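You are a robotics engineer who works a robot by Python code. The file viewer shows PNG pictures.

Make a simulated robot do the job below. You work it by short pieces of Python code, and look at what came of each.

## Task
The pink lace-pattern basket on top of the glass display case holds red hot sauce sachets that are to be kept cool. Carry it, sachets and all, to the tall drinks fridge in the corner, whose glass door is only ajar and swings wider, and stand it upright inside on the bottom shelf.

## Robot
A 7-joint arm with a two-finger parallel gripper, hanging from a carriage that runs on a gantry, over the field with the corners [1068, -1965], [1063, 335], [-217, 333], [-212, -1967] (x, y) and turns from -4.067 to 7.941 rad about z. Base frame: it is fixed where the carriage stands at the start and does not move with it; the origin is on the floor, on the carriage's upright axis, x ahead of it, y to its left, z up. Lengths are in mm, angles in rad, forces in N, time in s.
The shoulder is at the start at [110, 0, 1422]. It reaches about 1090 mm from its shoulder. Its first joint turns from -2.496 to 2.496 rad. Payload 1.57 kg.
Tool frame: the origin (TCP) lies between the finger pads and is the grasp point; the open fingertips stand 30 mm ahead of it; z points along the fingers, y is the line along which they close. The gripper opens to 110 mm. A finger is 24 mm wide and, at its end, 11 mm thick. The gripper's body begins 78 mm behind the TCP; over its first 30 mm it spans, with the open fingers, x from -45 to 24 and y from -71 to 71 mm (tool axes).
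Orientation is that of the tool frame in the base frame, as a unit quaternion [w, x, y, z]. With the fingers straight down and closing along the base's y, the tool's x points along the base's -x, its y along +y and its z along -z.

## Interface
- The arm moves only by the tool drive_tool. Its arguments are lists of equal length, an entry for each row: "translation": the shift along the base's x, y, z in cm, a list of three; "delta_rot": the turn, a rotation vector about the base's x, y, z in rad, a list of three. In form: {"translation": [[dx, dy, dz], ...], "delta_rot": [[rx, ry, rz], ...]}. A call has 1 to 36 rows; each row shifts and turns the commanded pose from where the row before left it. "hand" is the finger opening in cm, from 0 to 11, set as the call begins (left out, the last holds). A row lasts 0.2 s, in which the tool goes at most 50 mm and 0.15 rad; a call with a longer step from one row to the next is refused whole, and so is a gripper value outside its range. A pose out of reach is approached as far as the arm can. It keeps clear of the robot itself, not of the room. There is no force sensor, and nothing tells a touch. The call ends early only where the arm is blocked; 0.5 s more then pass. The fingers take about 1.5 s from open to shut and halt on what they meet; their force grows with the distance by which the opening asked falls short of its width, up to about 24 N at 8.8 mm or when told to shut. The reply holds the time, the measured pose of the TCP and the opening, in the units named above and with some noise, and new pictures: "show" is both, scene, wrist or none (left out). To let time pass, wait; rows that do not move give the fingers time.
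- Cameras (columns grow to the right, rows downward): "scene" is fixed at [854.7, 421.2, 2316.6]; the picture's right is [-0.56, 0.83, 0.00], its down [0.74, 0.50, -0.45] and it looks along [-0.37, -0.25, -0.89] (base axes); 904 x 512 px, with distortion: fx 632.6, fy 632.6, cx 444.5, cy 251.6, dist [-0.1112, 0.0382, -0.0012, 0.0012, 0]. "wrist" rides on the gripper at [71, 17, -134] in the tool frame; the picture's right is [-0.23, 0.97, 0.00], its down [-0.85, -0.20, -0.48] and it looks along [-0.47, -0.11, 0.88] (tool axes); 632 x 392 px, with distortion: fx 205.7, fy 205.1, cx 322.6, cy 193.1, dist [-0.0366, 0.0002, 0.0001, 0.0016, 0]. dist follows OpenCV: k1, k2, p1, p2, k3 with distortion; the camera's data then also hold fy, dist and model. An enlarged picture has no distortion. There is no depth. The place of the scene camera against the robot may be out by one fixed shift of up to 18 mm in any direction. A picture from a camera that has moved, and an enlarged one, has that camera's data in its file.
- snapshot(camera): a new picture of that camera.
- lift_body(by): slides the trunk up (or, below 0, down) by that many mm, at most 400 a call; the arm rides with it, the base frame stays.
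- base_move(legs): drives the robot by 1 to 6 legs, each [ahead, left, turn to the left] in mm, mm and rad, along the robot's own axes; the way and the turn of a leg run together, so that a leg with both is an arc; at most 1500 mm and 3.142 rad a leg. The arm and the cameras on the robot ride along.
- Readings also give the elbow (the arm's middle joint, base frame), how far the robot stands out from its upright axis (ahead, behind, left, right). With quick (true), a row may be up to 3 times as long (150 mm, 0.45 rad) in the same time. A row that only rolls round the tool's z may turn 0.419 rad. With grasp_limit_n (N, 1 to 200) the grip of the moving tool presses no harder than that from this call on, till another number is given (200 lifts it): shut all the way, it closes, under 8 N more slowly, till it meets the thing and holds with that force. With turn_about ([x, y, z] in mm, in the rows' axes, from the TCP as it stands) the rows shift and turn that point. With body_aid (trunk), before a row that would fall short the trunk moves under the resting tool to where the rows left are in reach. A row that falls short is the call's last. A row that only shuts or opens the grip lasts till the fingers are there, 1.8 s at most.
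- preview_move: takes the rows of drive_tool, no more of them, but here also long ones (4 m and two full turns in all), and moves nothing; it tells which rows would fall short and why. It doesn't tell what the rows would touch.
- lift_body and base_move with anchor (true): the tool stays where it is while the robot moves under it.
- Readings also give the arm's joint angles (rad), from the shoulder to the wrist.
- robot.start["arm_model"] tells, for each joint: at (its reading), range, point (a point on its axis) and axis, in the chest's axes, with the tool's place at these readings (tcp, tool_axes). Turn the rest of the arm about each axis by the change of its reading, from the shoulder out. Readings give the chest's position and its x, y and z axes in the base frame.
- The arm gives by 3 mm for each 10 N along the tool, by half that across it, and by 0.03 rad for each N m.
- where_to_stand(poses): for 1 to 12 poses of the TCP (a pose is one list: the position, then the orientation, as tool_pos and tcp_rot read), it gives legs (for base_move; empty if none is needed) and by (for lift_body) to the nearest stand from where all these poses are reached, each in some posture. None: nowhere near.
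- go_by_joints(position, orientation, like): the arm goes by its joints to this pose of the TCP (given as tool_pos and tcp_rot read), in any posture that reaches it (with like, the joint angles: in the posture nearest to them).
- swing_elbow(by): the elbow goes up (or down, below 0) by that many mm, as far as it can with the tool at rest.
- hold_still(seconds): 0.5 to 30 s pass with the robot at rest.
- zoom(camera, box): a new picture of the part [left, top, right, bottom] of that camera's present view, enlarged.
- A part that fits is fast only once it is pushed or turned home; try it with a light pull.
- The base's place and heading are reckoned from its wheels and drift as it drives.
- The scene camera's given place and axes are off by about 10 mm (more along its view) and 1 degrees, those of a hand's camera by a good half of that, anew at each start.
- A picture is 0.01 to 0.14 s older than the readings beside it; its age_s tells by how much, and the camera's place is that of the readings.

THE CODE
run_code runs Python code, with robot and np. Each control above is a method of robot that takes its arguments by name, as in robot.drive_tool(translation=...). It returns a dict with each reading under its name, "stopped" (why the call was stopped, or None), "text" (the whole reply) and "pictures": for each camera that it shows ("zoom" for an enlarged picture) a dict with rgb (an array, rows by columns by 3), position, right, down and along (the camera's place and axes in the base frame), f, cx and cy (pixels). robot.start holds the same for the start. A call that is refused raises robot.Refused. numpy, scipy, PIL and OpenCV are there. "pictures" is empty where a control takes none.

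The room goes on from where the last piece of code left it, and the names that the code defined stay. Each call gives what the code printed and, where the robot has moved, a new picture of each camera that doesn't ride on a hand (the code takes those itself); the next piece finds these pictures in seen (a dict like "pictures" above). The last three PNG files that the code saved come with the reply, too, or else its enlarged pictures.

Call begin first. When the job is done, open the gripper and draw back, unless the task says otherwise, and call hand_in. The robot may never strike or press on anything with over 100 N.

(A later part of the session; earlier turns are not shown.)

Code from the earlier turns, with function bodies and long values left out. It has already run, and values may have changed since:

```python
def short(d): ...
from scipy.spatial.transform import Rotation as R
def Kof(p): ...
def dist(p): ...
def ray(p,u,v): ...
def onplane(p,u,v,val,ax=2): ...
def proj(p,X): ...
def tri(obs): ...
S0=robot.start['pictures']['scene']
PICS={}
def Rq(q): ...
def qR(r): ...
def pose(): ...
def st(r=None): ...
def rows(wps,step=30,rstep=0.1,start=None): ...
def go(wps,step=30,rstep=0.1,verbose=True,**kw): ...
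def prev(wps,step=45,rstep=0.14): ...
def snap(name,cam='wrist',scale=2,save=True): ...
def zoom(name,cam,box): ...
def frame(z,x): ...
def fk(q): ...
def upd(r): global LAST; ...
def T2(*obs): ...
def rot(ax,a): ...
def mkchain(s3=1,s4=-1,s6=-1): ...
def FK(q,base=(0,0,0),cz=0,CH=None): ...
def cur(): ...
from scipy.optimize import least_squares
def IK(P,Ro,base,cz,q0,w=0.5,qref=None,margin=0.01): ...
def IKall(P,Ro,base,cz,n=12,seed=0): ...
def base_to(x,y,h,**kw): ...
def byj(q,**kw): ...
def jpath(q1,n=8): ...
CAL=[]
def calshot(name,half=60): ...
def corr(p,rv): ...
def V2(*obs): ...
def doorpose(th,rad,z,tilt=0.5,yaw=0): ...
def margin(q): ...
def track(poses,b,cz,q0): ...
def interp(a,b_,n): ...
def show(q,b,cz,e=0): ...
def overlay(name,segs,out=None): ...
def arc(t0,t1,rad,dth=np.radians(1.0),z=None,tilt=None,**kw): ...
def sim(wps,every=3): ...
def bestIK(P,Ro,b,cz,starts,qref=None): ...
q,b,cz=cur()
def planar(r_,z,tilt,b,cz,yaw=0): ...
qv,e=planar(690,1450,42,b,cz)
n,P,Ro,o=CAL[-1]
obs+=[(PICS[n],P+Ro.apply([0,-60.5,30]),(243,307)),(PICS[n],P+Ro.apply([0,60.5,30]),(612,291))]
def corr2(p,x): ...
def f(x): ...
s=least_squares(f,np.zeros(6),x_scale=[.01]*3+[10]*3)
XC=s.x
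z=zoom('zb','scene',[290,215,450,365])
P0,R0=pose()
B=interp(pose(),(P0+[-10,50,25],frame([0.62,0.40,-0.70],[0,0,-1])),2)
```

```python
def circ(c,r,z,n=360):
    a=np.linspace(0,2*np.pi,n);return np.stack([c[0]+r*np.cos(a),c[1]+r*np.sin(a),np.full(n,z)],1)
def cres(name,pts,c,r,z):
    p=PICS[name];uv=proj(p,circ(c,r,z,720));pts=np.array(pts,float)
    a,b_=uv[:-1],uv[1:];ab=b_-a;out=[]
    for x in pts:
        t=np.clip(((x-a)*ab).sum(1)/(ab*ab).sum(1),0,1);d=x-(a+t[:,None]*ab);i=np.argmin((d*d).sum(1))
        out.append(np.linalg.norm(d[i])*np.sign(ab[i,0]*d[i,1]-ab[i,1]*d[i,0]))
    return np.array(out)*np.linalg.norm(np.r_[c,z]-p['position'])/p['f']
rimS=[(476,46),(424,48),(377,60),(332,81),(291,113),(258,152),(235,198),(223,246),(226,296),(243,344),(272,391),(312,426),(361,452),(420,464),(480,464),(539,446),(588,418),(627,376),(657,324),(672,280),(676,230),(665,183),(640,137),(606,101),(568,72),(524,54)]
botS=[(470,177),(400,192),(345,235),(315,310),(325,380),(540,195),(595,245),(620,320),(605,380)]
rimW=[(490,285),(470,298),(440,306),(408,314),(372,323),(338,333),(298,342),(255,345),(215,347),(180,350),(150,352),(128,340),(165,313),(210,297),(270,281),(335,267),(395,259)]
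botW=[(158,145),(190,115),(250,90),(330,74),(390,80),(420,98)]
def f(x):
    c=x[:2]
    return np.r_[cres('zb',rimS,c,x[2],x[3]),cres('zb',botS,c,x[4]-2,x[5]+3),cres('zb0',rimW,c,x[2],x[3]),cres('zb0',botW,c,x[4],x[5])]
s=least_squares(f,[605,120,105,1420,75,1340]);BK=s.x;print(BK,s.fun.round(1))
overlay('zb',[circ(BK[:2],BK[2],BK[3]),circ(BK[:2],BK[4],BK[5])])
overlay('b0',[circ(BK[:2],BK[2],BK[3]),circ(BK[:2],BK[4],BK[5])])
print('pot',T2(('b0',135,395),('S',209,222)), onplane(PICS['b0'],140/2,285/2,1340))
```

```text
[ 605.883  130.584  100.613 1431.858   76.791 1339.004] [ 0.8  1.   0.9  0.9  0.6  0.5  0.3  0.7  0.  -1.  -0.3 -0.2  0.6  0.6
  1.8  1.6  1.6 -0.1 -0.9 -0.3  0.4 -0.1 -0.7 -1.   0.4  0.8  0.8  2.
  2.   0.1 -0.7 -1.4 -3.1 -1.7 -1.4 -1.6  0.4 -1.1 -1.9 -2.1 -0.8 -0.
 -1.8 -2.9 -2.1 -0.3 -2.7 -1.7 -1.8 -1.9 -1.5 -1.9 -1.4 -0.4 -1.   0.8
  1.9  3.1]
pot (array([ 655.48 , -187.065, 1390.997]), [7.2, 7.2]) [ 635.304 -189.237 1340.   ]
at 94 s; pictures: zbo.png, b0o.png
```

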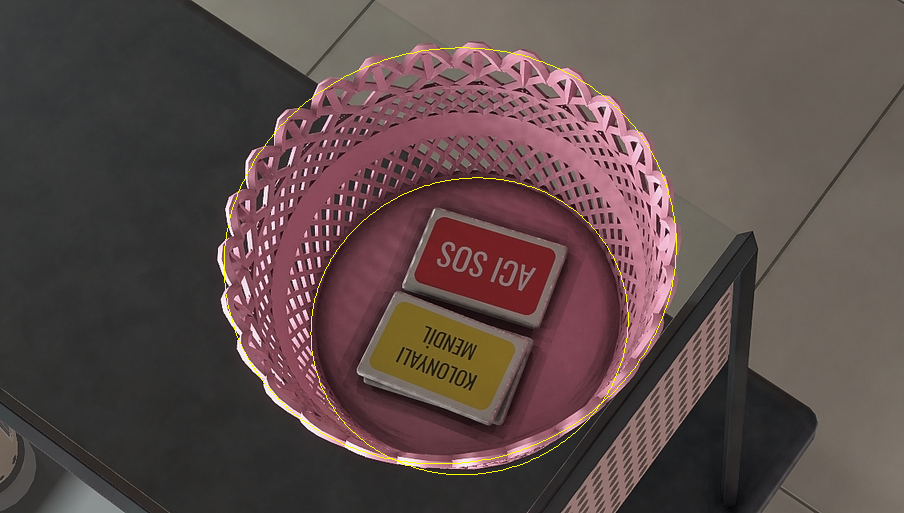

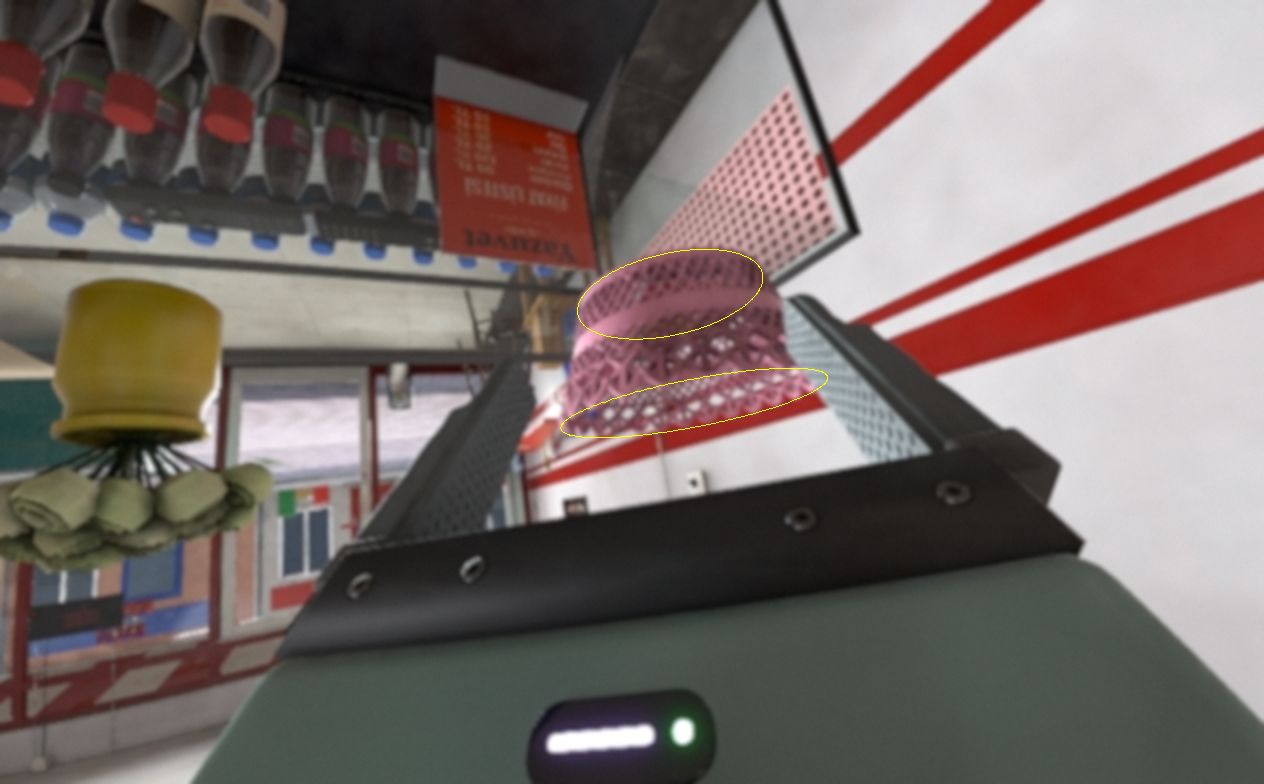

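```python
def box(x,y,z,n=5):
    return np.array([[a,b_,c] for a in np.linspace(*x,n) for b_ in np.linspace(*y,2*n) for c in np.linspace(*z,n)])
def cyl(r,z,n=8): return np.array([[r*np.cos(a),r*np.sin(a),c] for a in np.linspace(0,2*np.pi,16) for c in np.linspace(*z,n)])
BODY=np.vstack([box((-26,26),(-71,71),(-125,-78)),box((-47,-24),(-20,20),(-115,-78)),cyl(38,(-173,-125)),box((-42,42),(-48,48),(-270,-173))])
CAM=box((50,102),(-5,40),(-168,-115))
def fingers(g): return np.vstack([box((-12,12),(g/2,g/2+16),(-78,30)),box((-12,12),(-g/2-16,-g/2),(-78,30))])
FL=np.arctan2(25,92)
def grasp(c,z0,yaw,t,h=22,lead=8,dr=0):
    # tool heads along yaw; pinches the wall on the basket's right-hand side
    u=np.array([np.cos(yaw),np.sin(yaw),0]);rad=np.array([u[1],-u[0],0]);up=np.array([0,0,1.])
    g=rad*np.sin(FL)+up*np.cos(FL)
    zt=u*np.cos(t)-g*np.sin(t);xt=-u*np.sin(t)-g*np.cos(t)
    P=np.array([c[0],c[1],z0+92])+rad*(100+dr)-g*h+u*lead
    return P,frame(zt,xt)
for t in (28,33,38,43):
    for psi in (30,40,50):
        P,Ro=grasp((-610,640),606+15,np.radians(180-psi),np.radians(t),dr=-4)
        X=np.vstack([BODY,CAM,fingers(10)]);W=Ro.apply(X)+P
        top=W[W[:,0]<-460][:,2].max()
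        # withdrawal
        P2,_=grasp((-610,640),606,np.radians(180-psi),np.radians(t),dr=-4)
        tops=[]
        for s_ in range(0,110,10):
            W2=Ro.apply(np.vstack([BODY,fingers(44)])-[0,0,s_])+P2;m=W2[:,0]<-460;tops.append(W2[m][:,2].max())
        Wb=Ro.apply(np.vstack([BODY,CAM]))+P2;rr=np.hypot(Wb[:,0]+610,Wb[:,1]-640)
        gap=np.min(np.hypot(np.maximum(rr-102,0),np.maximum(Wb[:,2]-698,0)))
        print(t,psi,'top',round(top),'withdraw top',round(max(tops)),'body-rim gap',round(gap),'lowest',round(Wb[:,2].min()-606),P.round(0))
```

```text
28 30 top 819 withdraw top 804 body-rim gap 0 lowest 35 [-572.  722.  692.]
28 40 top 819 withdraw top 806 body-rim gap 0 lowest 35 [-558.  714.  692.]
28 50 top 819 withdraw top 814 body-rim gap 0 lowest 35 [-546.  704.  692.]
33 30 top 829 withdraw top 820 body-rim gap 5 lowest 47 [-572.  722.  692.]
33 40 top 829 withdraw top 823 body-rim gap 5 lowest 47 [-558.  714.  692.]
33 50 top 842 withdraw top 829 body-rim gap 5 lowest 47 [-546.  704.  692.]
38 30 top 853 withdraw top 838 body-rim gap 12 lowest 60 [-572.  722.  692.]
38 40 top 853 withdraw top 842 body-rim gap 12 lowest 60 [-558.  714.  692.]
38 50 top 853 withdraw top 849 body-rim gap 12 lowest 60 [-546.  704.  692.]
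43 30 top 864 withdraw top 859 body-rim gap 18 lowest 73 [-572.  722.  692.]
43 40 top 864 withdraw top 862 body-rim gap 18 lowest 73 [-558.  714.  692.]
43 50 top 864 withdraw top 862 body-rim gap 18 lowest 73 [-546.  704.  692.]
at 94 s; pictures: none, as the robot has not moved
```

```python
BODY=np.vstack([box((-17,17),(-71,71),(-96,-78)),box((-25,25),(-68,68),(-128,-94)),box((-46,-17),(-20,20),(-112,-78)),cyl(36,(-173,-128)),cyl(46,(-280,-173),12)])
def evalg(t,psi,cx,h,lift=12,lead=8):
    P,Ro=grasp((cx,640),606+lift,np.radians(180-psi),np.radians(t),h=h,dr=-4,lead=lead)
    W=Ro.apply(np.vstack([BODY,CAM,fingers(10)]))+P
    def clr(W): return np.min(np.hypot(np.maximum(W[:,0]+466,0),np.maximum(807-W[:,2],0)))
    P2=P-[0,0,lift]
    cw=min(clr(Ro.apply(np.vstack([BODY,fingers(44)])-[0,0,s_])+P2) for s_ in range(0,110,10))
    Wb=Ro.apply(np.vstack([BODY,CAM]))+P2;rr=np.hypot(Wb[:,0]-cx,Wb[:,1]-640)
    gap=np.min(np.hypot(np.maximum(rr-102,0),np.maximum(Wb[:,2]-698,0)))
    return round(clr(W)),round(cw),round(gap)
for h in (22,28):
  for t in (26,30,34,38):
    print(h,t,[(psi,cx,evalg(t,psi,cx,h)) for psi in (35,55) for cx in (-575,-590)])
```

```text
22 26 [(35, -575, (25, 30, 3)), (35, -590, (25, 23, 3)), (55, -575, (25, 20, 3)), (55, -590, (23, 12, 3))]
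22 30 [(35, -575, (18, 21, 8)), (35, -590, (18, 13, 8)), (55, -575, (18, 12, 8)), (55, -590, (17, 3, 8))]
22 34 [(35, -575, (11, 12, 13)), (35, -590, (11, 4, 13)), (55, -575, (11, 4, 13)), (55, -590, (11, 0, 13))]
22 38 [(35, -575, (5, 3, 17)), (35, -590, (5, 0, 17)), (55, -575, (5, 0, 17)), (55, -590, (5, 0, 17))]
28 26 [(35, -575, (30, 35, 0)), (35, -590, (30, 28, 0)), (55, -575, (30, 24, 0)), (55, -590, (26, 16, 0))]
28 30 [(35, -575, (24, 26, 3)), (35, -590, (24, 18, 3)), (55, -575, (24, 15, 3)), (55, -590, (18, 6, 3))]
28 34 [(35, -575, (17, 16, 8)), (35, -590, (17, 8, 8)), (55, -575, (17, 7, 8)), (55, -590, (12, 0, 8))]
28 38 [(35, -575, (11, 7, 12)), (35, -590, (11, 0, 12)), (55, -575, (11, 0, 12)), (55, -590, (9, 0, 12))]
at 94 s; pictures: none, as the robot has not moved
```

```python
YAW=0.45;TG=np.radians(29)
C0=BK[:2].copy();Z0=1339
Pg,Rg=grasp(C0,Z0,YAW,TG,h=23,dr=-4);print(Pg,Rg.as_matrix())
Ppre=Pg-150*Rg.apply([0,0,1]);print(Ppre)
upd(robot.lift_body(by=14));st()
base_to(-175,-370,0.47,anchor=True)
B=interp(pose(),(Ppre,Rg),4)+interp((Ppre,Rg),(Pg,Rg),3)
sim(B,1);prev(B)
```

```text
[ 652.22    53.052 1408.805] [[-0.536 -0.42   0.732]
 [-0.004  0.869  0.495]
 [-0.844  0.262 -0.468]]
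[ 542.382  -21.184 1478.981]
t 95.0 pos [477.8, 12.8, 1463.9] z [ 0.586  0.458 -0.669] x [-0.525 -0.415 -0.744] open 110.0 
  q [-0.218, 0.286, 0.435, 0.482, 0.749, -0.625, 0.38] elbow [264.8, -257.4, 1491.3] base [-151.4, -482.1, 0.664] chestz 1649.4 stopped None
t 99.6 pos [478.1, 11.3, 1462.7] z [ 0.587  0.457 -0.668] x [-0.522 -0.416 -0.744] open 110.0 
  q [-0.087, 0.283, 0.368, 0.539, 0.911, -0.656, 0.374] elbow [272.9, -251.4, 1479.2] base [-176.4, -369.1, 0.461] chestz 1639.9 stopped None
[797.0, 140.0, 129.0, 176.0]
[-0.049  0.271  0.358  0.541  0.877 -0.629  0.426] 0.16 0.0 [[-31, -295, 1521], [60, -270, 1435], [177, -295, 1397], [272, -261, 1472], [306, -157, 1616]]
[-0.023  0.262  0.349  0.54   0.834 -0.601  0.476] 0.24 0.0 [[-31, -297, 1521], [58, -275, 1431], [173, -301, 1389], [271, -269, 1461], [312, -167, 1606]]
[-0.003  0.253  0.339  0.537  0.786 -0.574  0.527] 0.32 0.0 [[-32, -299, 1520], [55, -279, 1428], [169, -306, 1383], [270, -275, 1451], [318, -174, 1595]]
[ 0.011  0.245  0.329  0.533  0.733 -0.547  0.581] 0.4 0.0 [[-33, -300, 1519], [52, -281, 1425], [165, -309, 1376], [268, -278, 1441], [324, -180, 1585]]
[-0.089  0.252  0.315  0.474  0.627 -0.502  0.472] 0.54 0.0 [[-34, -295, 1520], [50, -266, 1427], [165, -280, 1376], [275, -245, 1428], [358, -153, 1564]]
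[-0.161  0.271  0.287  0.41   0.534 -0.454  0.362] 0.68 0.0 [[-34, -290, 1521], [52, -251, 1434], [168, -250, 1381], [283, -212, 1422], [392, -125, 1543]]
[-0.2    0.303  0.246  0.338  0.452 -0.399  0.25 ] 0.77 0.0 [[-31, -286, 1524], [59, -235, 1445], [175, -220, 1393], [293, -178, 1423], [427, -98, 1524]]
every row is in reach
at 100 s; pictures: scene
```

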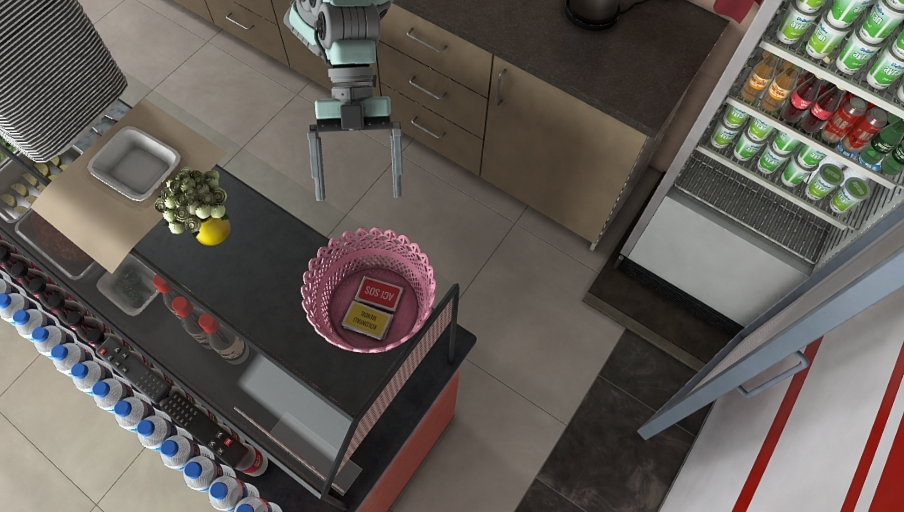

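```python
go([(Ppre,Rg)],step=20)
snap('b1',save=False)
def bk(c=None,z0=None):
    c=C0 if c is None else c;z0=Z0 if z0 is None else z0
    return [circ(c,BK[2],z0+92),circ(c,BK[4],z0)]
overlay('b1',bk())
z=zoom('zb1','wrist',[230,90,500,260])
z=zoom('zs1','scene',[220,130,470,370])
```

```text
t 102.4 pos [543.6, -20.5, 1479.1] z [ 0.733  0.497 -0.466] x [-0.534 -0.005 -0.845] open 110.0 
  q [-0.063, 0.253, 0.461, 0.518, 0.906, -0.513, 0.66] elbow [270.4, -297.0, 1457.6] base [-176.4, -369.1, 0.461] chestz 1630.8 stopped None
at 102 s; pictures: scene, b1o.png, zb1.png, zs1.png
```

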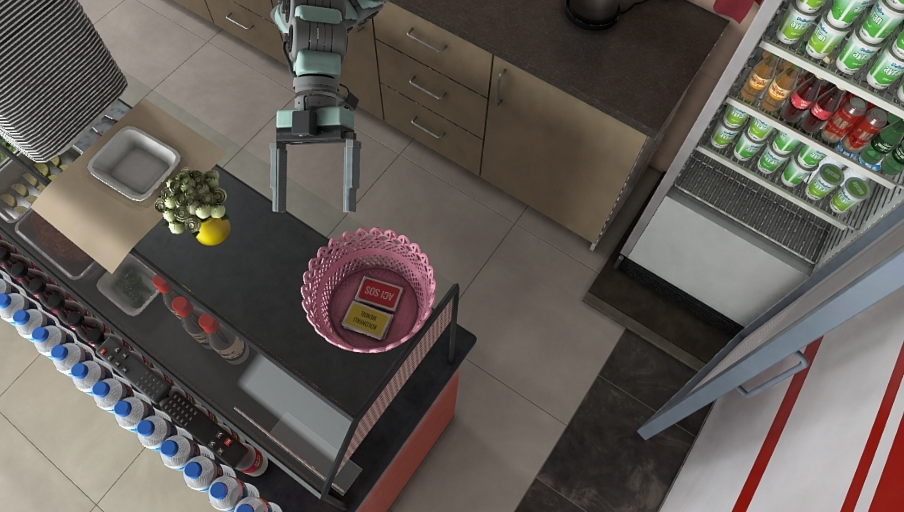

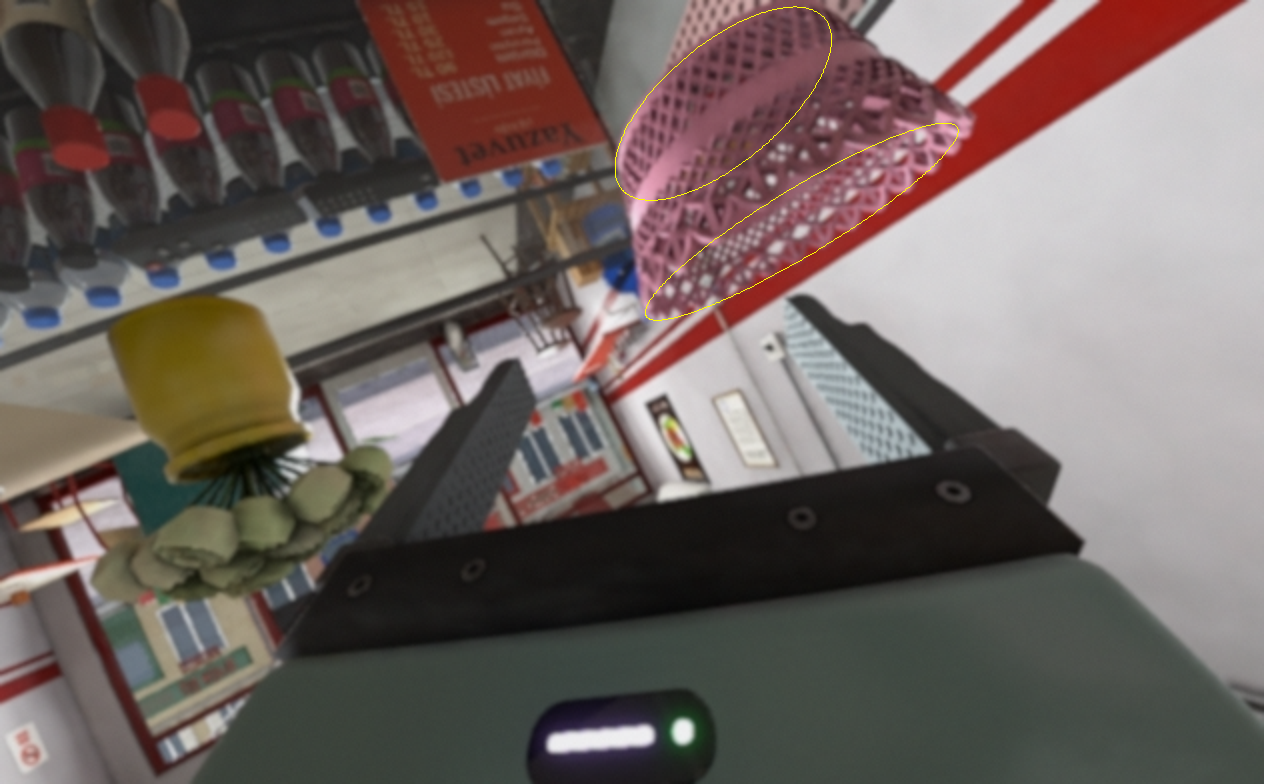

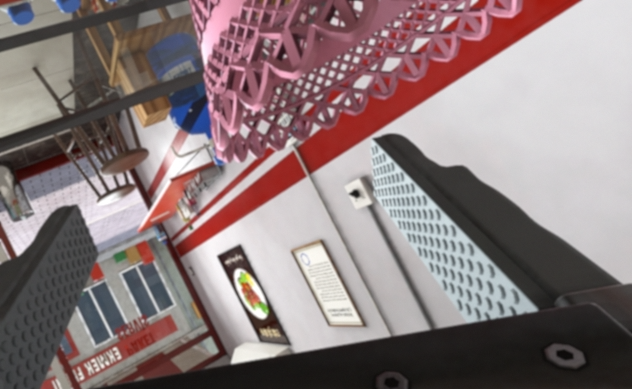

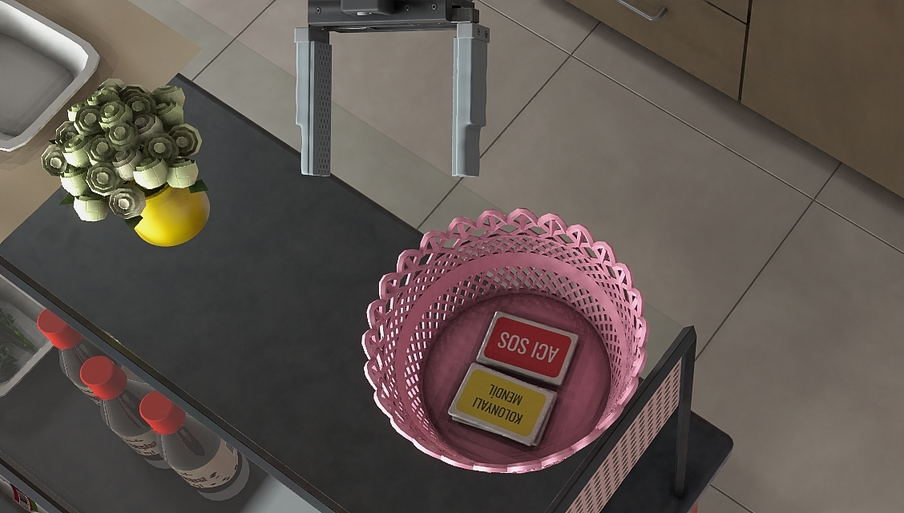

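```python
ZT=Rg.apply([0,0,1])
upd(robot.drive_tool(translation=[[0,0,0]],delta_rot=[[0,0,0]],hand=6.4))
go([(Pg-85*ZT,Rg)],step=15)
snap('b2',save=False)
overlay('b2',bk())
z=zoom('zb2','wrist',[250,20,560,240])
z=zoom('zs2','scene',[260,180,460,360])
```

```text
t 105.1 pos [590.3, 10.9, 1448.0] z [ 0.731  0.495 -0.469] x [-0.539 -0.002 -0.843] open 63.7 
  q [-0.262, 0.257, 0.485, 0.429, 0.815, -0.454, 0.517] elbow [277.2, -253.3, 1441.0] base [-176.4, -369.1, 0.461] chestz 1631.0 stopped None
at 105 s; pictures: scene, b2o.png, zb2.png, zs2.png
```

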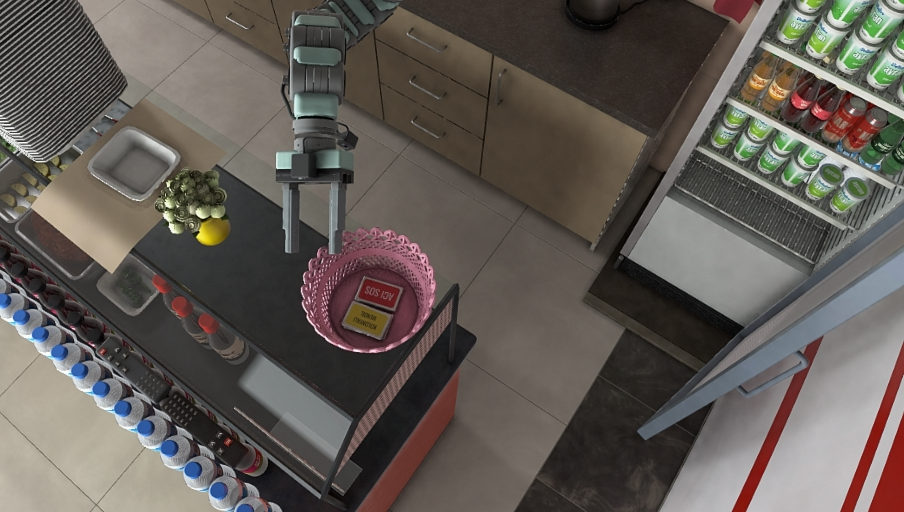

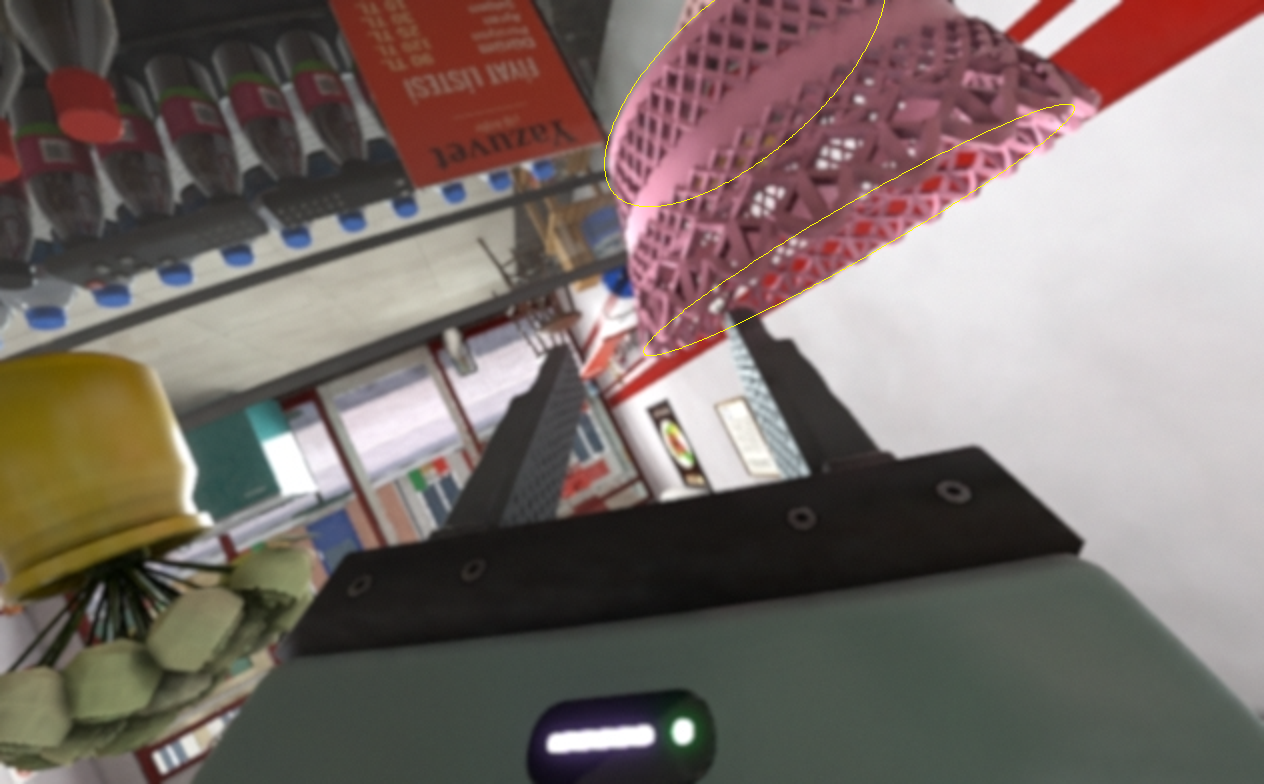

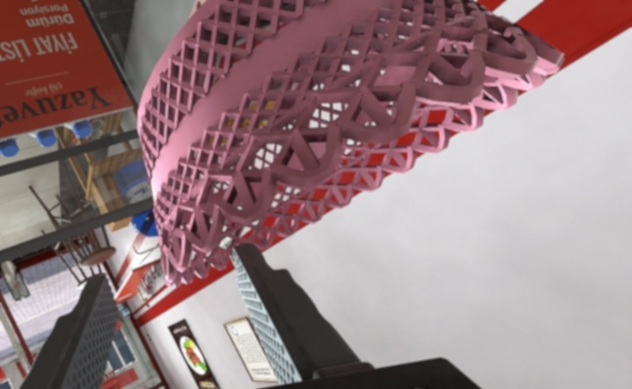

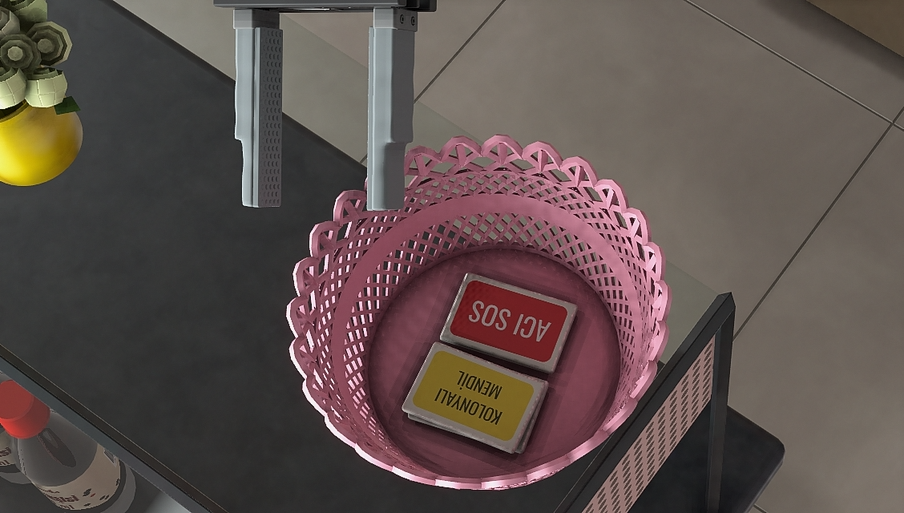

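```python
Pg=Pg+[0,0,-1]
go([(Pg-40*ZT,Rg)],step=12)
go([(Pg,Rg)],step=8)
snap('b3',save=False)
overlay('b3',bk())
z=zoom('zb3','wrist',[230,100,450,270])
z=zoom('zs3','scene',[260,180,460,360])
```

```text
t 106.2 pos [622.7, 32.9, 1428.0] z [ 0.734  0.493 -0.468] x [-0.537 -0.001 -0.843] open 63.7 
  q [-0.36, 0.269, 0.459, 0.363, 0.728, -0.407, 0.387] elbow [278.8, -218.7, 1438.9] base [-176.4, -369.1, 0.461] chestz 1640.2 stopped None
t 107.9 pos [653.6, 53.2, 1407.8] z [ 0.731  0.497 -0.468] x [-0.535 -0.009 -0.845] open 63.7 
  q [-0.415, 0.3, 0.421, 0.297, 0.654, -0.367, 0.244] elbow [287.7, -183.2, 1437.4] base [-176.4, -369.1, 0.461] chestz 1640.2 stopped None
at 108 s; pictures: scene, b3o.png, zb3.png, zs3.png
```

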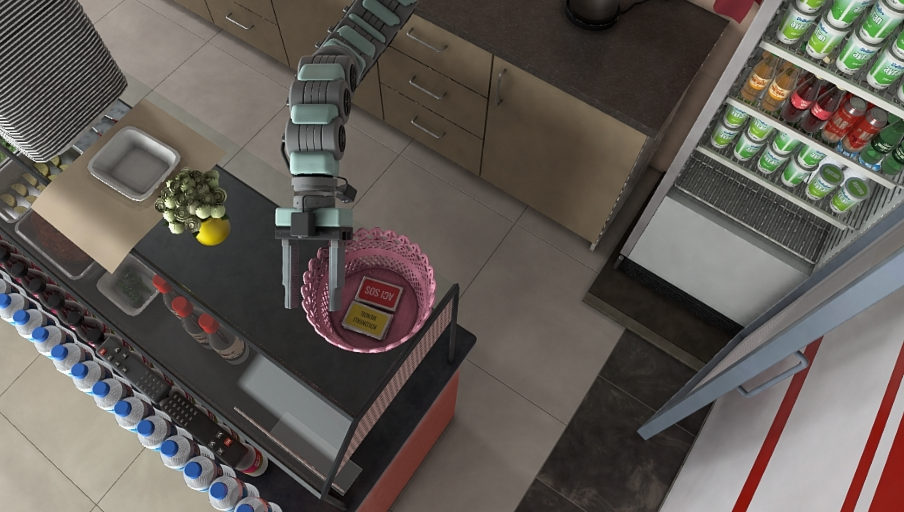

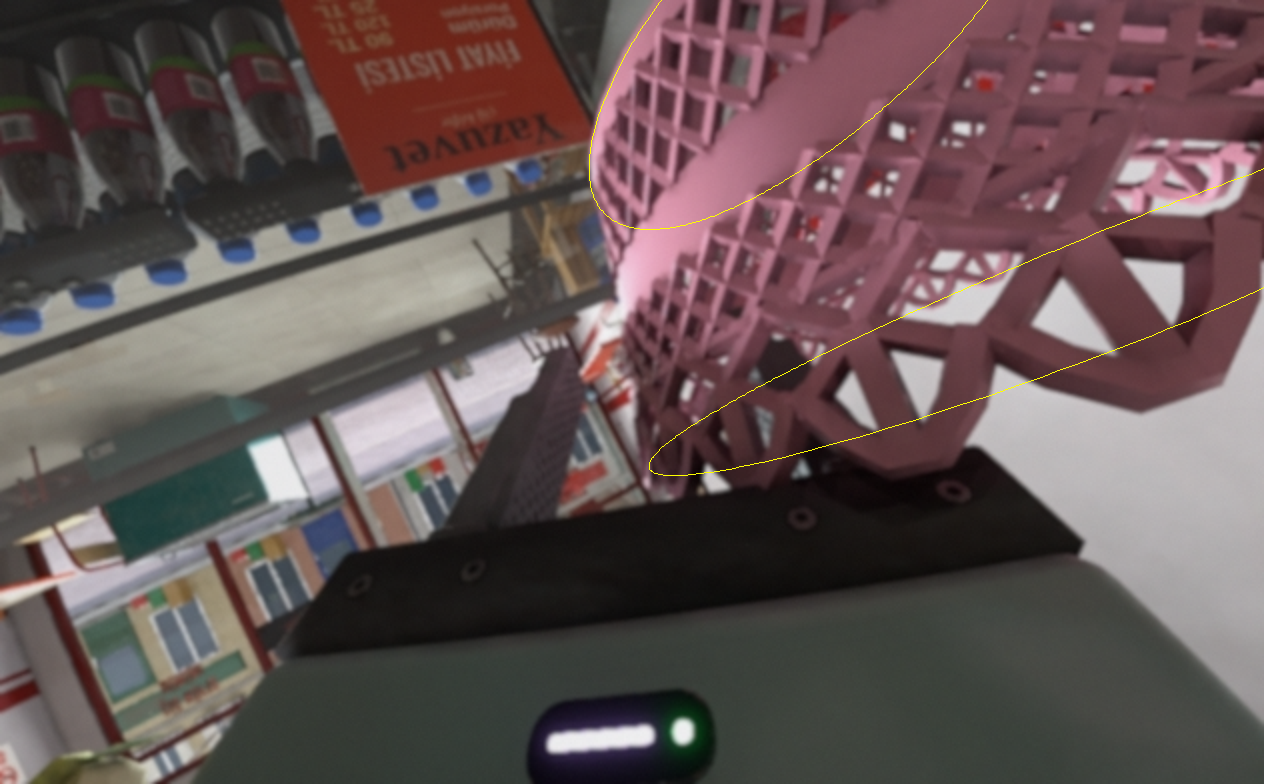

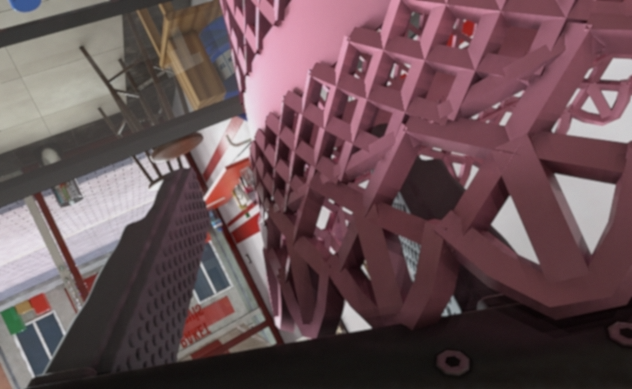

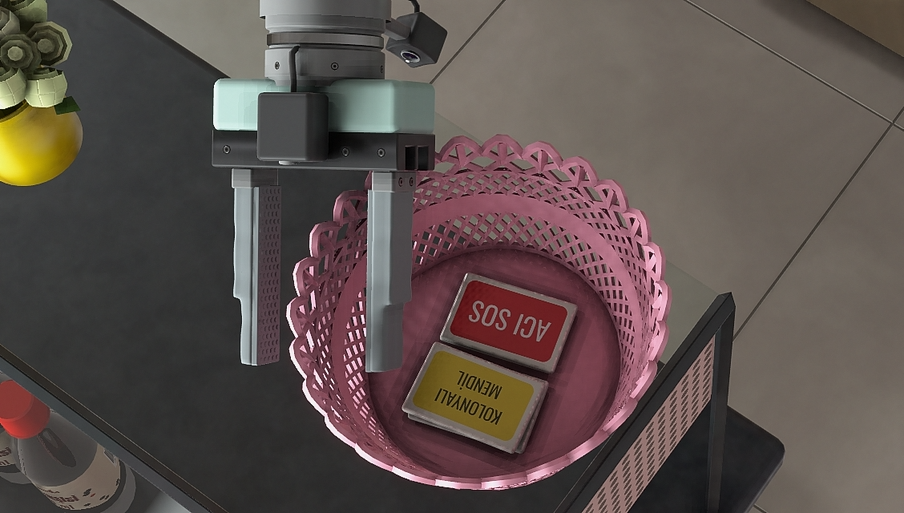

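```python
def hand(cm,**kw):
    upd(robot.drive_tool(translation=[[0,0,0]],delta_rot=[[0,0,0]],hand=cm,**kw));st()
hand(2.8)
z=zoom('zs4','scene',[260,180,460,360])
hand(0)
upd(robot.hold_still(seconds=0.5));st()
snap('b4')
z=zoom('zs5','scene',[260,180,460,360])
```

```text
t 108.8 pos [653.8, 53.2, 1407.6] z [ 0.731  0.495 -0.469] x [-0.534 -0.01  -0.845] open 27.5 
  q [-0.415, 0.3, 0.419, 0.297, 0.654, -0.367, 0.244] elbow [287.7, -183.2, 1437.4] base [-176.4, -369.1, 0.461] chestz 1640.2 stopped None
t 109.6 pos [653.8, 53.5, 1408.1] z [ 0.731  0.496 -0.469] x [-0.536 -0.008 -0.844] open 15.2 
  q [-0.414, 0.3, 0.419, 0.297, 0.656, -0.367, 0.244] elbow [288.0, -183.7, 1437.0] base [-176.4, -369.1, 0.461] chestz 1640.2 stopped None
t 110.1 pos [653.8, 53.5, 1408.1] z [ 0.732  0.495 -0.469] x [-0.536 -0.006 -0.844] open 15.1 
  q [-0.414, 0.3, 0.419, 0.297, 0.658, -0.367, 0.246] elbow [288.0, -183.7, 1437.0] base [-176.4, -369.1, 0.461] chestz 1640.2 stopped None
at 110 s; pictures: scene, zs4.png, b4.png, zs5.png
```

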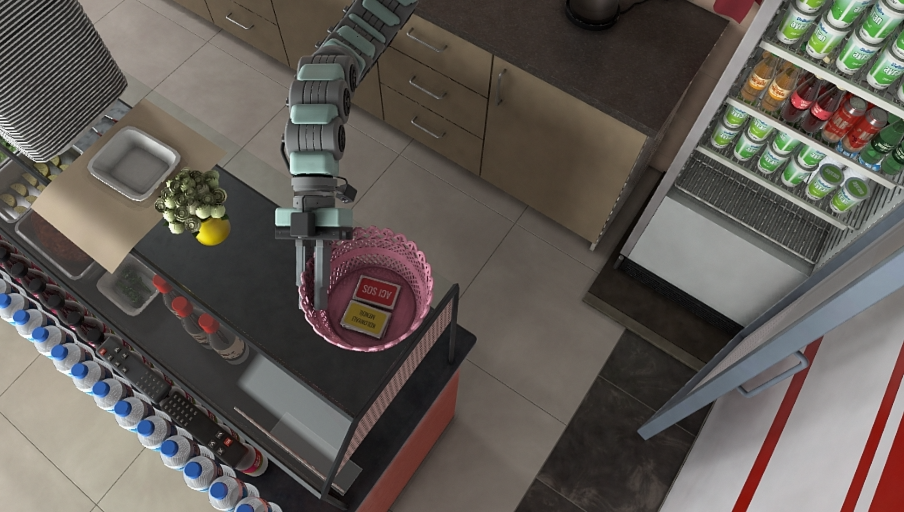

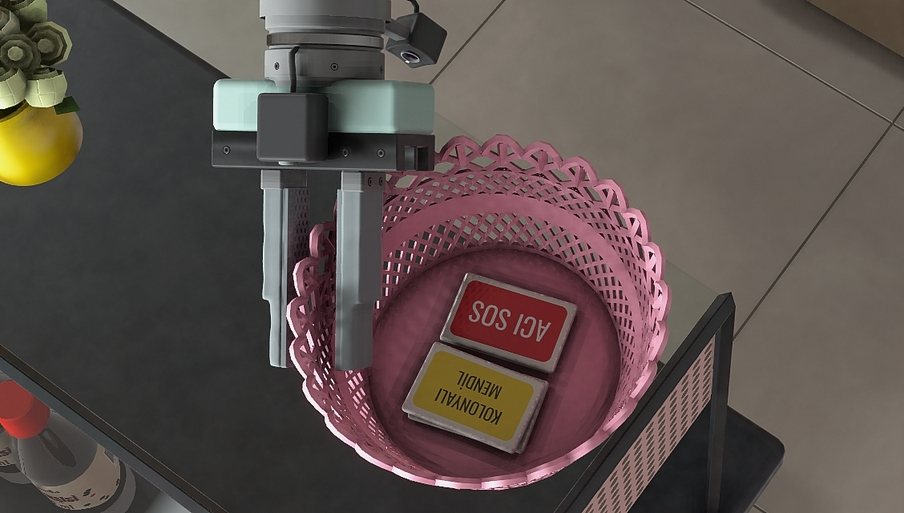

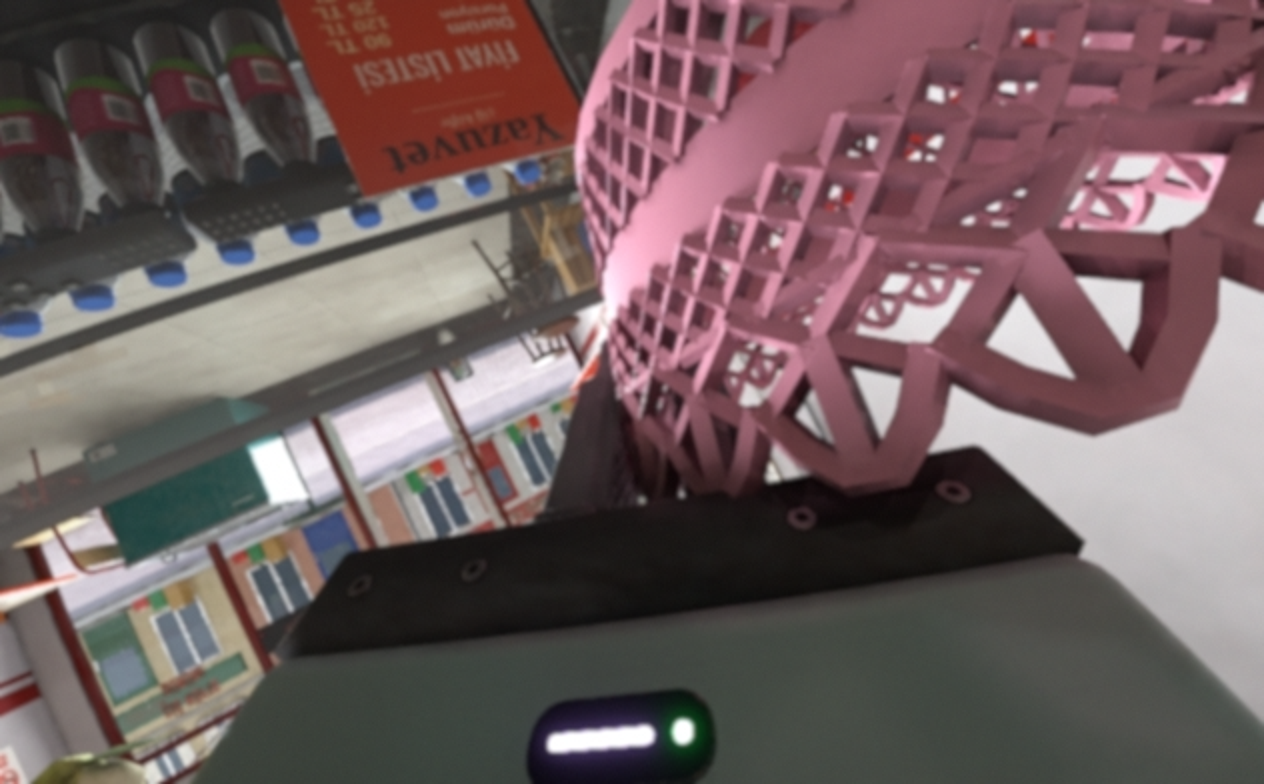

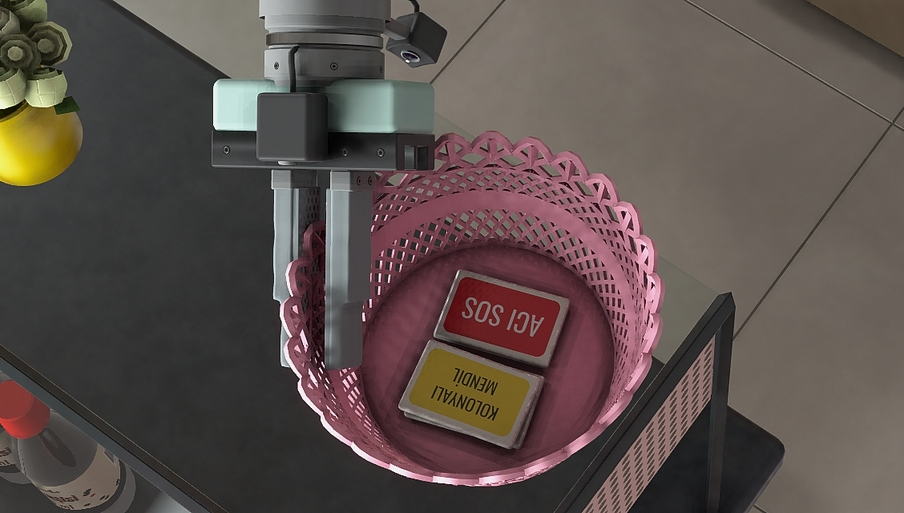

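```python
PG,RG=pose()
go([(PG+[0,0,30],None)],step=4)
upd(robot.hold_still(seconds=1.5));st()
snap('b5')
z=zoom('zs6','scene',[260,180,460,360])
```

```text
t 112.2 pos [652.2, 53.3, 1438.0] z [ 0.731  0.496 -0.468] x [-0.535 -0.008 -0.845] open 6.2 
  q [-0.41, 0.318, 0.422, 0.302, 0.651, -0.389, 0.246] elbow [291.7, -179.4, 1457.0] base [-176.4, -369.1, 0.461] chestz 1640.2 stopped None
t 113.7 pos [652.4, 53.1, 1437.8] z [ 0.73   0.498 -0.467] x [-0.535 -0.009 -0.845] open 4.6 
  q [-0.412, 0.318, 0.422, 0.302, 0.649, -0.389, 0.244] elbow [290.3, -181.8, 1455.4] base [-176.4, -369.1, 0.461] chestz 1640.2 stopped None
at 114 s; pictures: scene, b5.png, zs6.png
```

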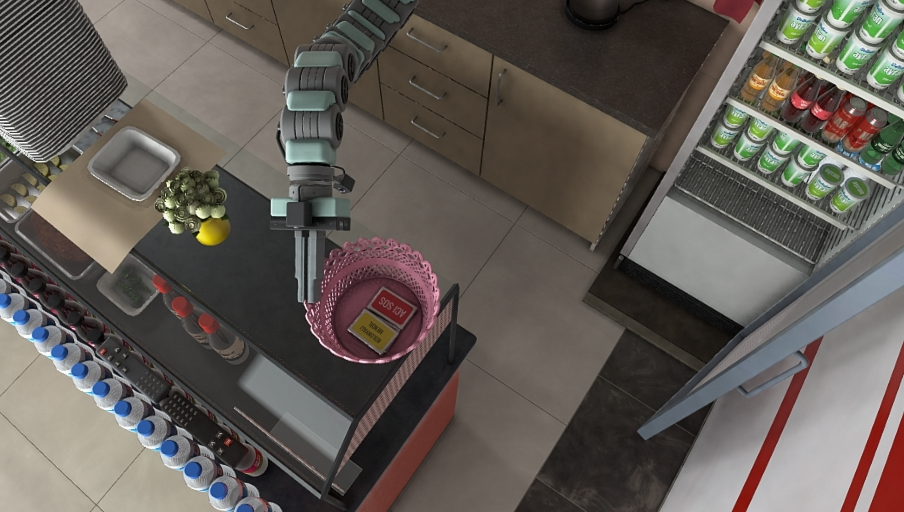

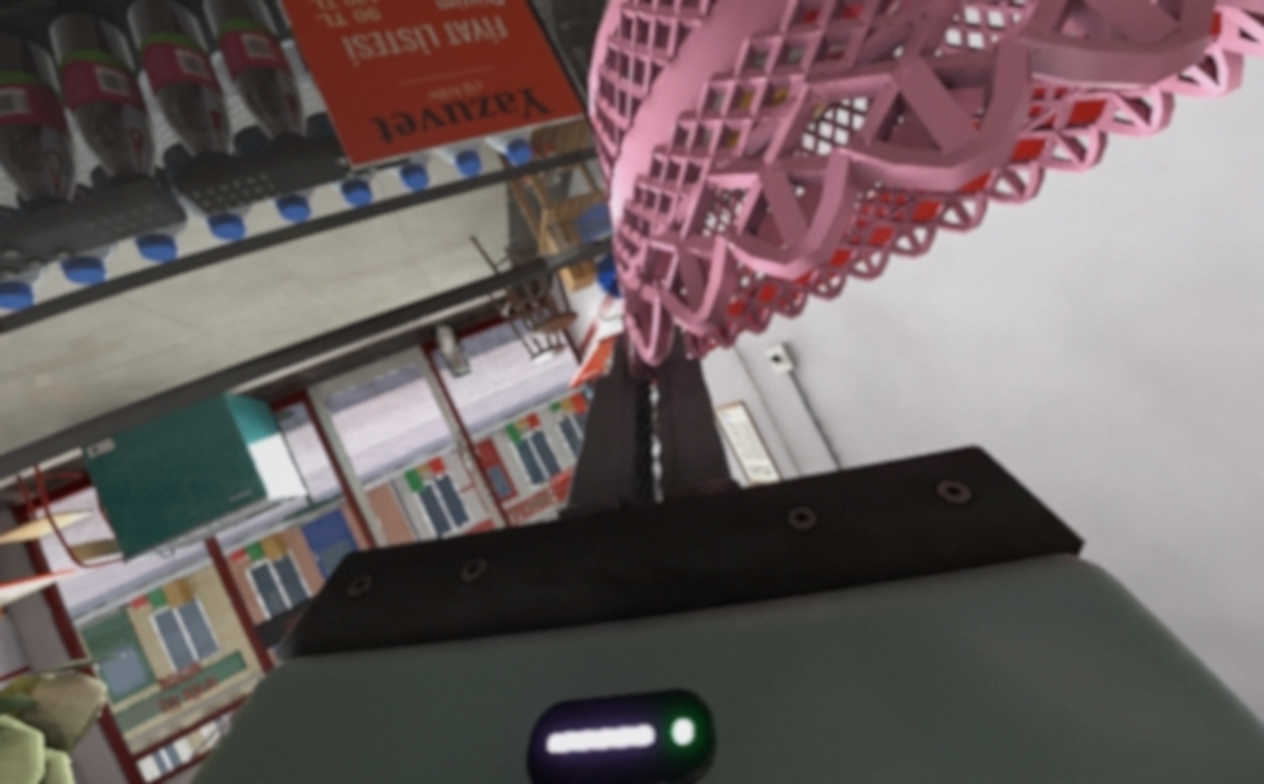

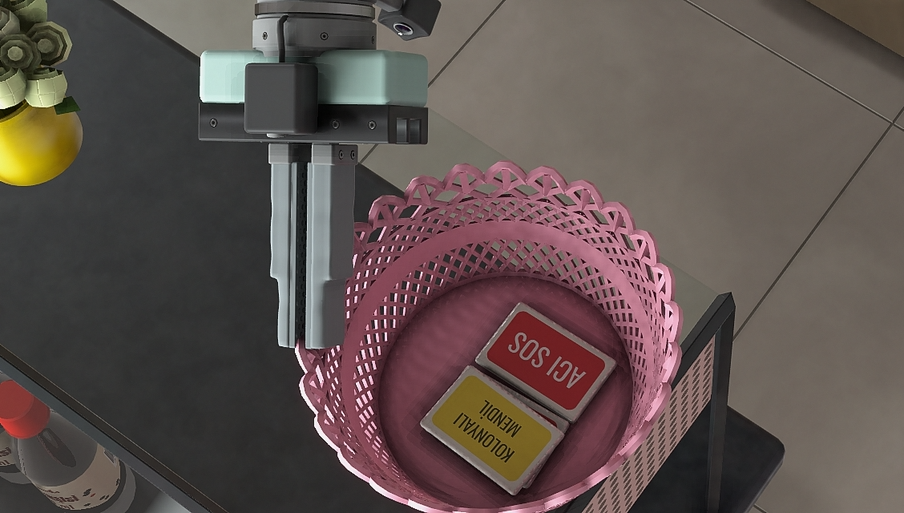

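```python
z=zoom('zs7','scene',[285,215,465,385])
z=zoom('zb5','wrist',[280,0,632,230])
```

```text
at 114 s; pictures: zs7.png, zb5.png
```

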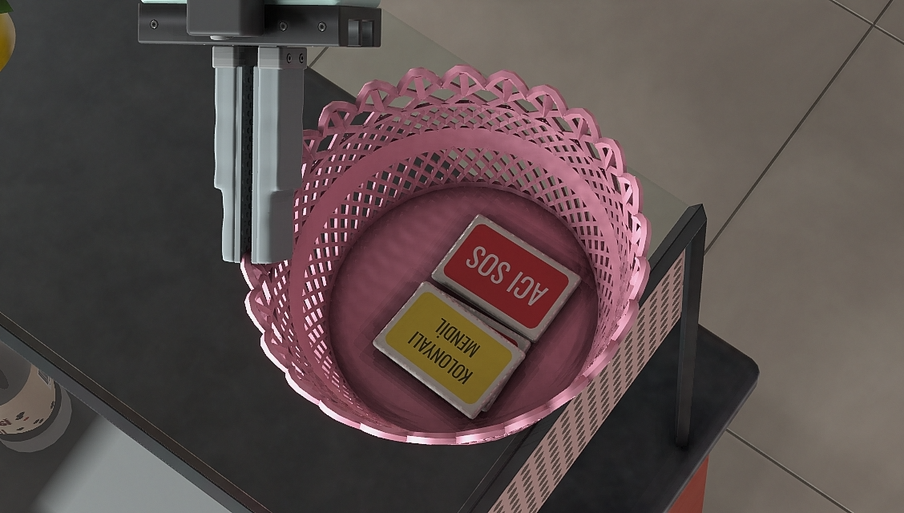

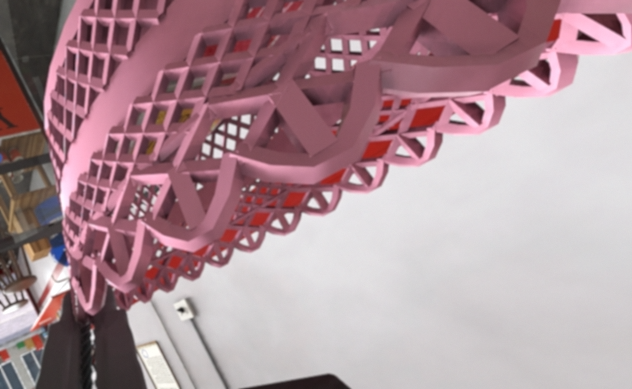

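```python
PICS['zs7c']=corr2(PICS['zs7'],XC)
def ring(x,r,h,n=720):
    return R.from_rotvec([x[3],x[4],0]).apply(circ((0,0),r,h,n))+x[:3]
def rres(name,pts,X):
    p=PICS[name];C=X-p['position'];ok=C@p['along']>15;X=X[ok]
    uv=proj(p,X);pts=np.array(pts,float)
    if p['rgb'].shape[1]==632 and not name.startswith('z'): pts=(pts+.5)/2-.5
    a,b_=uv[:-1],uv[1:];ab=b_-a;out=[];D=np.linalg.norm(X-p['position'],axis=1)
    for x in pts:
        t=np.clip(((x-a)*ab).sum(1)/((ab*ab).sum(1)+1e-9),0,1);d=x-(a+t[:,None]*ab);i=np.argmin((d*d).sum(1))
        out.append(np.linalg.norm(d[i])*np.sign(ab[i,0]*d[i,1]-ab[i,1]*d[i,0])*D[i]/p['f'])
    return np.array(out)
def fitb(rims,bots,x0,wb=[]):
    def f(x):
        return np.concatenate([rres(n,p_,ring(x,101,93)) for n,p_ in rims]+[rres(n,p_,ring(x,73.5,3)) for n,p_ in bots]+[rres(n,p_,ring(x,76,0)) for n,p_ in wb])
    s=least_squares(f,x0,x_scale=[1,1,1,.01,.01],loss='soft_l1',f_scale=2);print(s.x,np.degrees(s.x[3:]),s.fun.round(1));return s.x
x_a=fitb([('zb',rimS),('zb0',rimW)],[('zb',botS)],[606,131,1339,0,0],[('zb0',botW)])
rs=[(338,104),(377,84),(420,70),(462,69),(505,73),(545,88),(580,112),(611,144),(634,183),(646,225),(646,268),(634,311),(610,355),(574,391),(526,421),(470,439),(420,440),(370,430),(325,407),(289,374),(265,340),(249,300),(245,262)]
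bs=[(460,185),(400,203),(352,245),(331,300),(335,360),(530,200),(575,240),(597,300),(592,345)]
rw=[(615,55),(552,93),(485,130),(425,165),(372,192),(325,214),(288,235),(250,251),(222,265),(195,278),(145,300)]
x_b=fitb([('zs7c',rs),('zb5',rw+[(480,92),(325,177),(205,250),(125,288),(90,315)])],[('zs7c',bs)],[620,140,1339,0,0])
```

```text
[ 604.923  129.173 1338.468   -0.016    0.01 ] [-0.898  0.569] [-0.1 -0.  -0.1 -0.  -0.3 -0.2 -0.2  0.4 -0.3 -1.3 -0.7 -0.8 -0.2 -0.4
  0.7  0.4  0.5 -1.  -1.6 -0.8 -0.1 -0.5 -1.1 -1.5 -0.3 -0.  -0.4  2.2
  0.7 -0.2 -0.5  1.1  2.  -0.6 -2.4 -1.8 -0.2 -2.5 -0.1  0.  -0.   0.1
 -0.4  0.3  1.4  1.8  0.7  0.8 -1.4 -2.1  0.2  0.8 -1.3 -0.1 -0.5  0.8
  1.7  3.5]
[ 616.03   147.089 1343.376    0.015    0.01 ] [0.847 0.56 ] [-1.1 -1.   0.1 -1.  -0.1 -0.6 -1.5 -1.5 -0.8 -0.   0.3 -0.1  0.2 -0.4
 -0.5 -0.1 -0.8 -1.  -1.7 -2.4 -1.9 -1.  -0.8 -0.6  0.4  0.2  2.1  1.4
 -0.6  1.2 -1.3 -1.1 -1.1 -1.8  0.2 -0.6 -2.   0.4 -0.5  0.3  0.2  0.5
 -0.4  0.6 -0.9 -1.8 -1.2 -0.5]
at 114 s; pictures: none, as the robot has not moved
```

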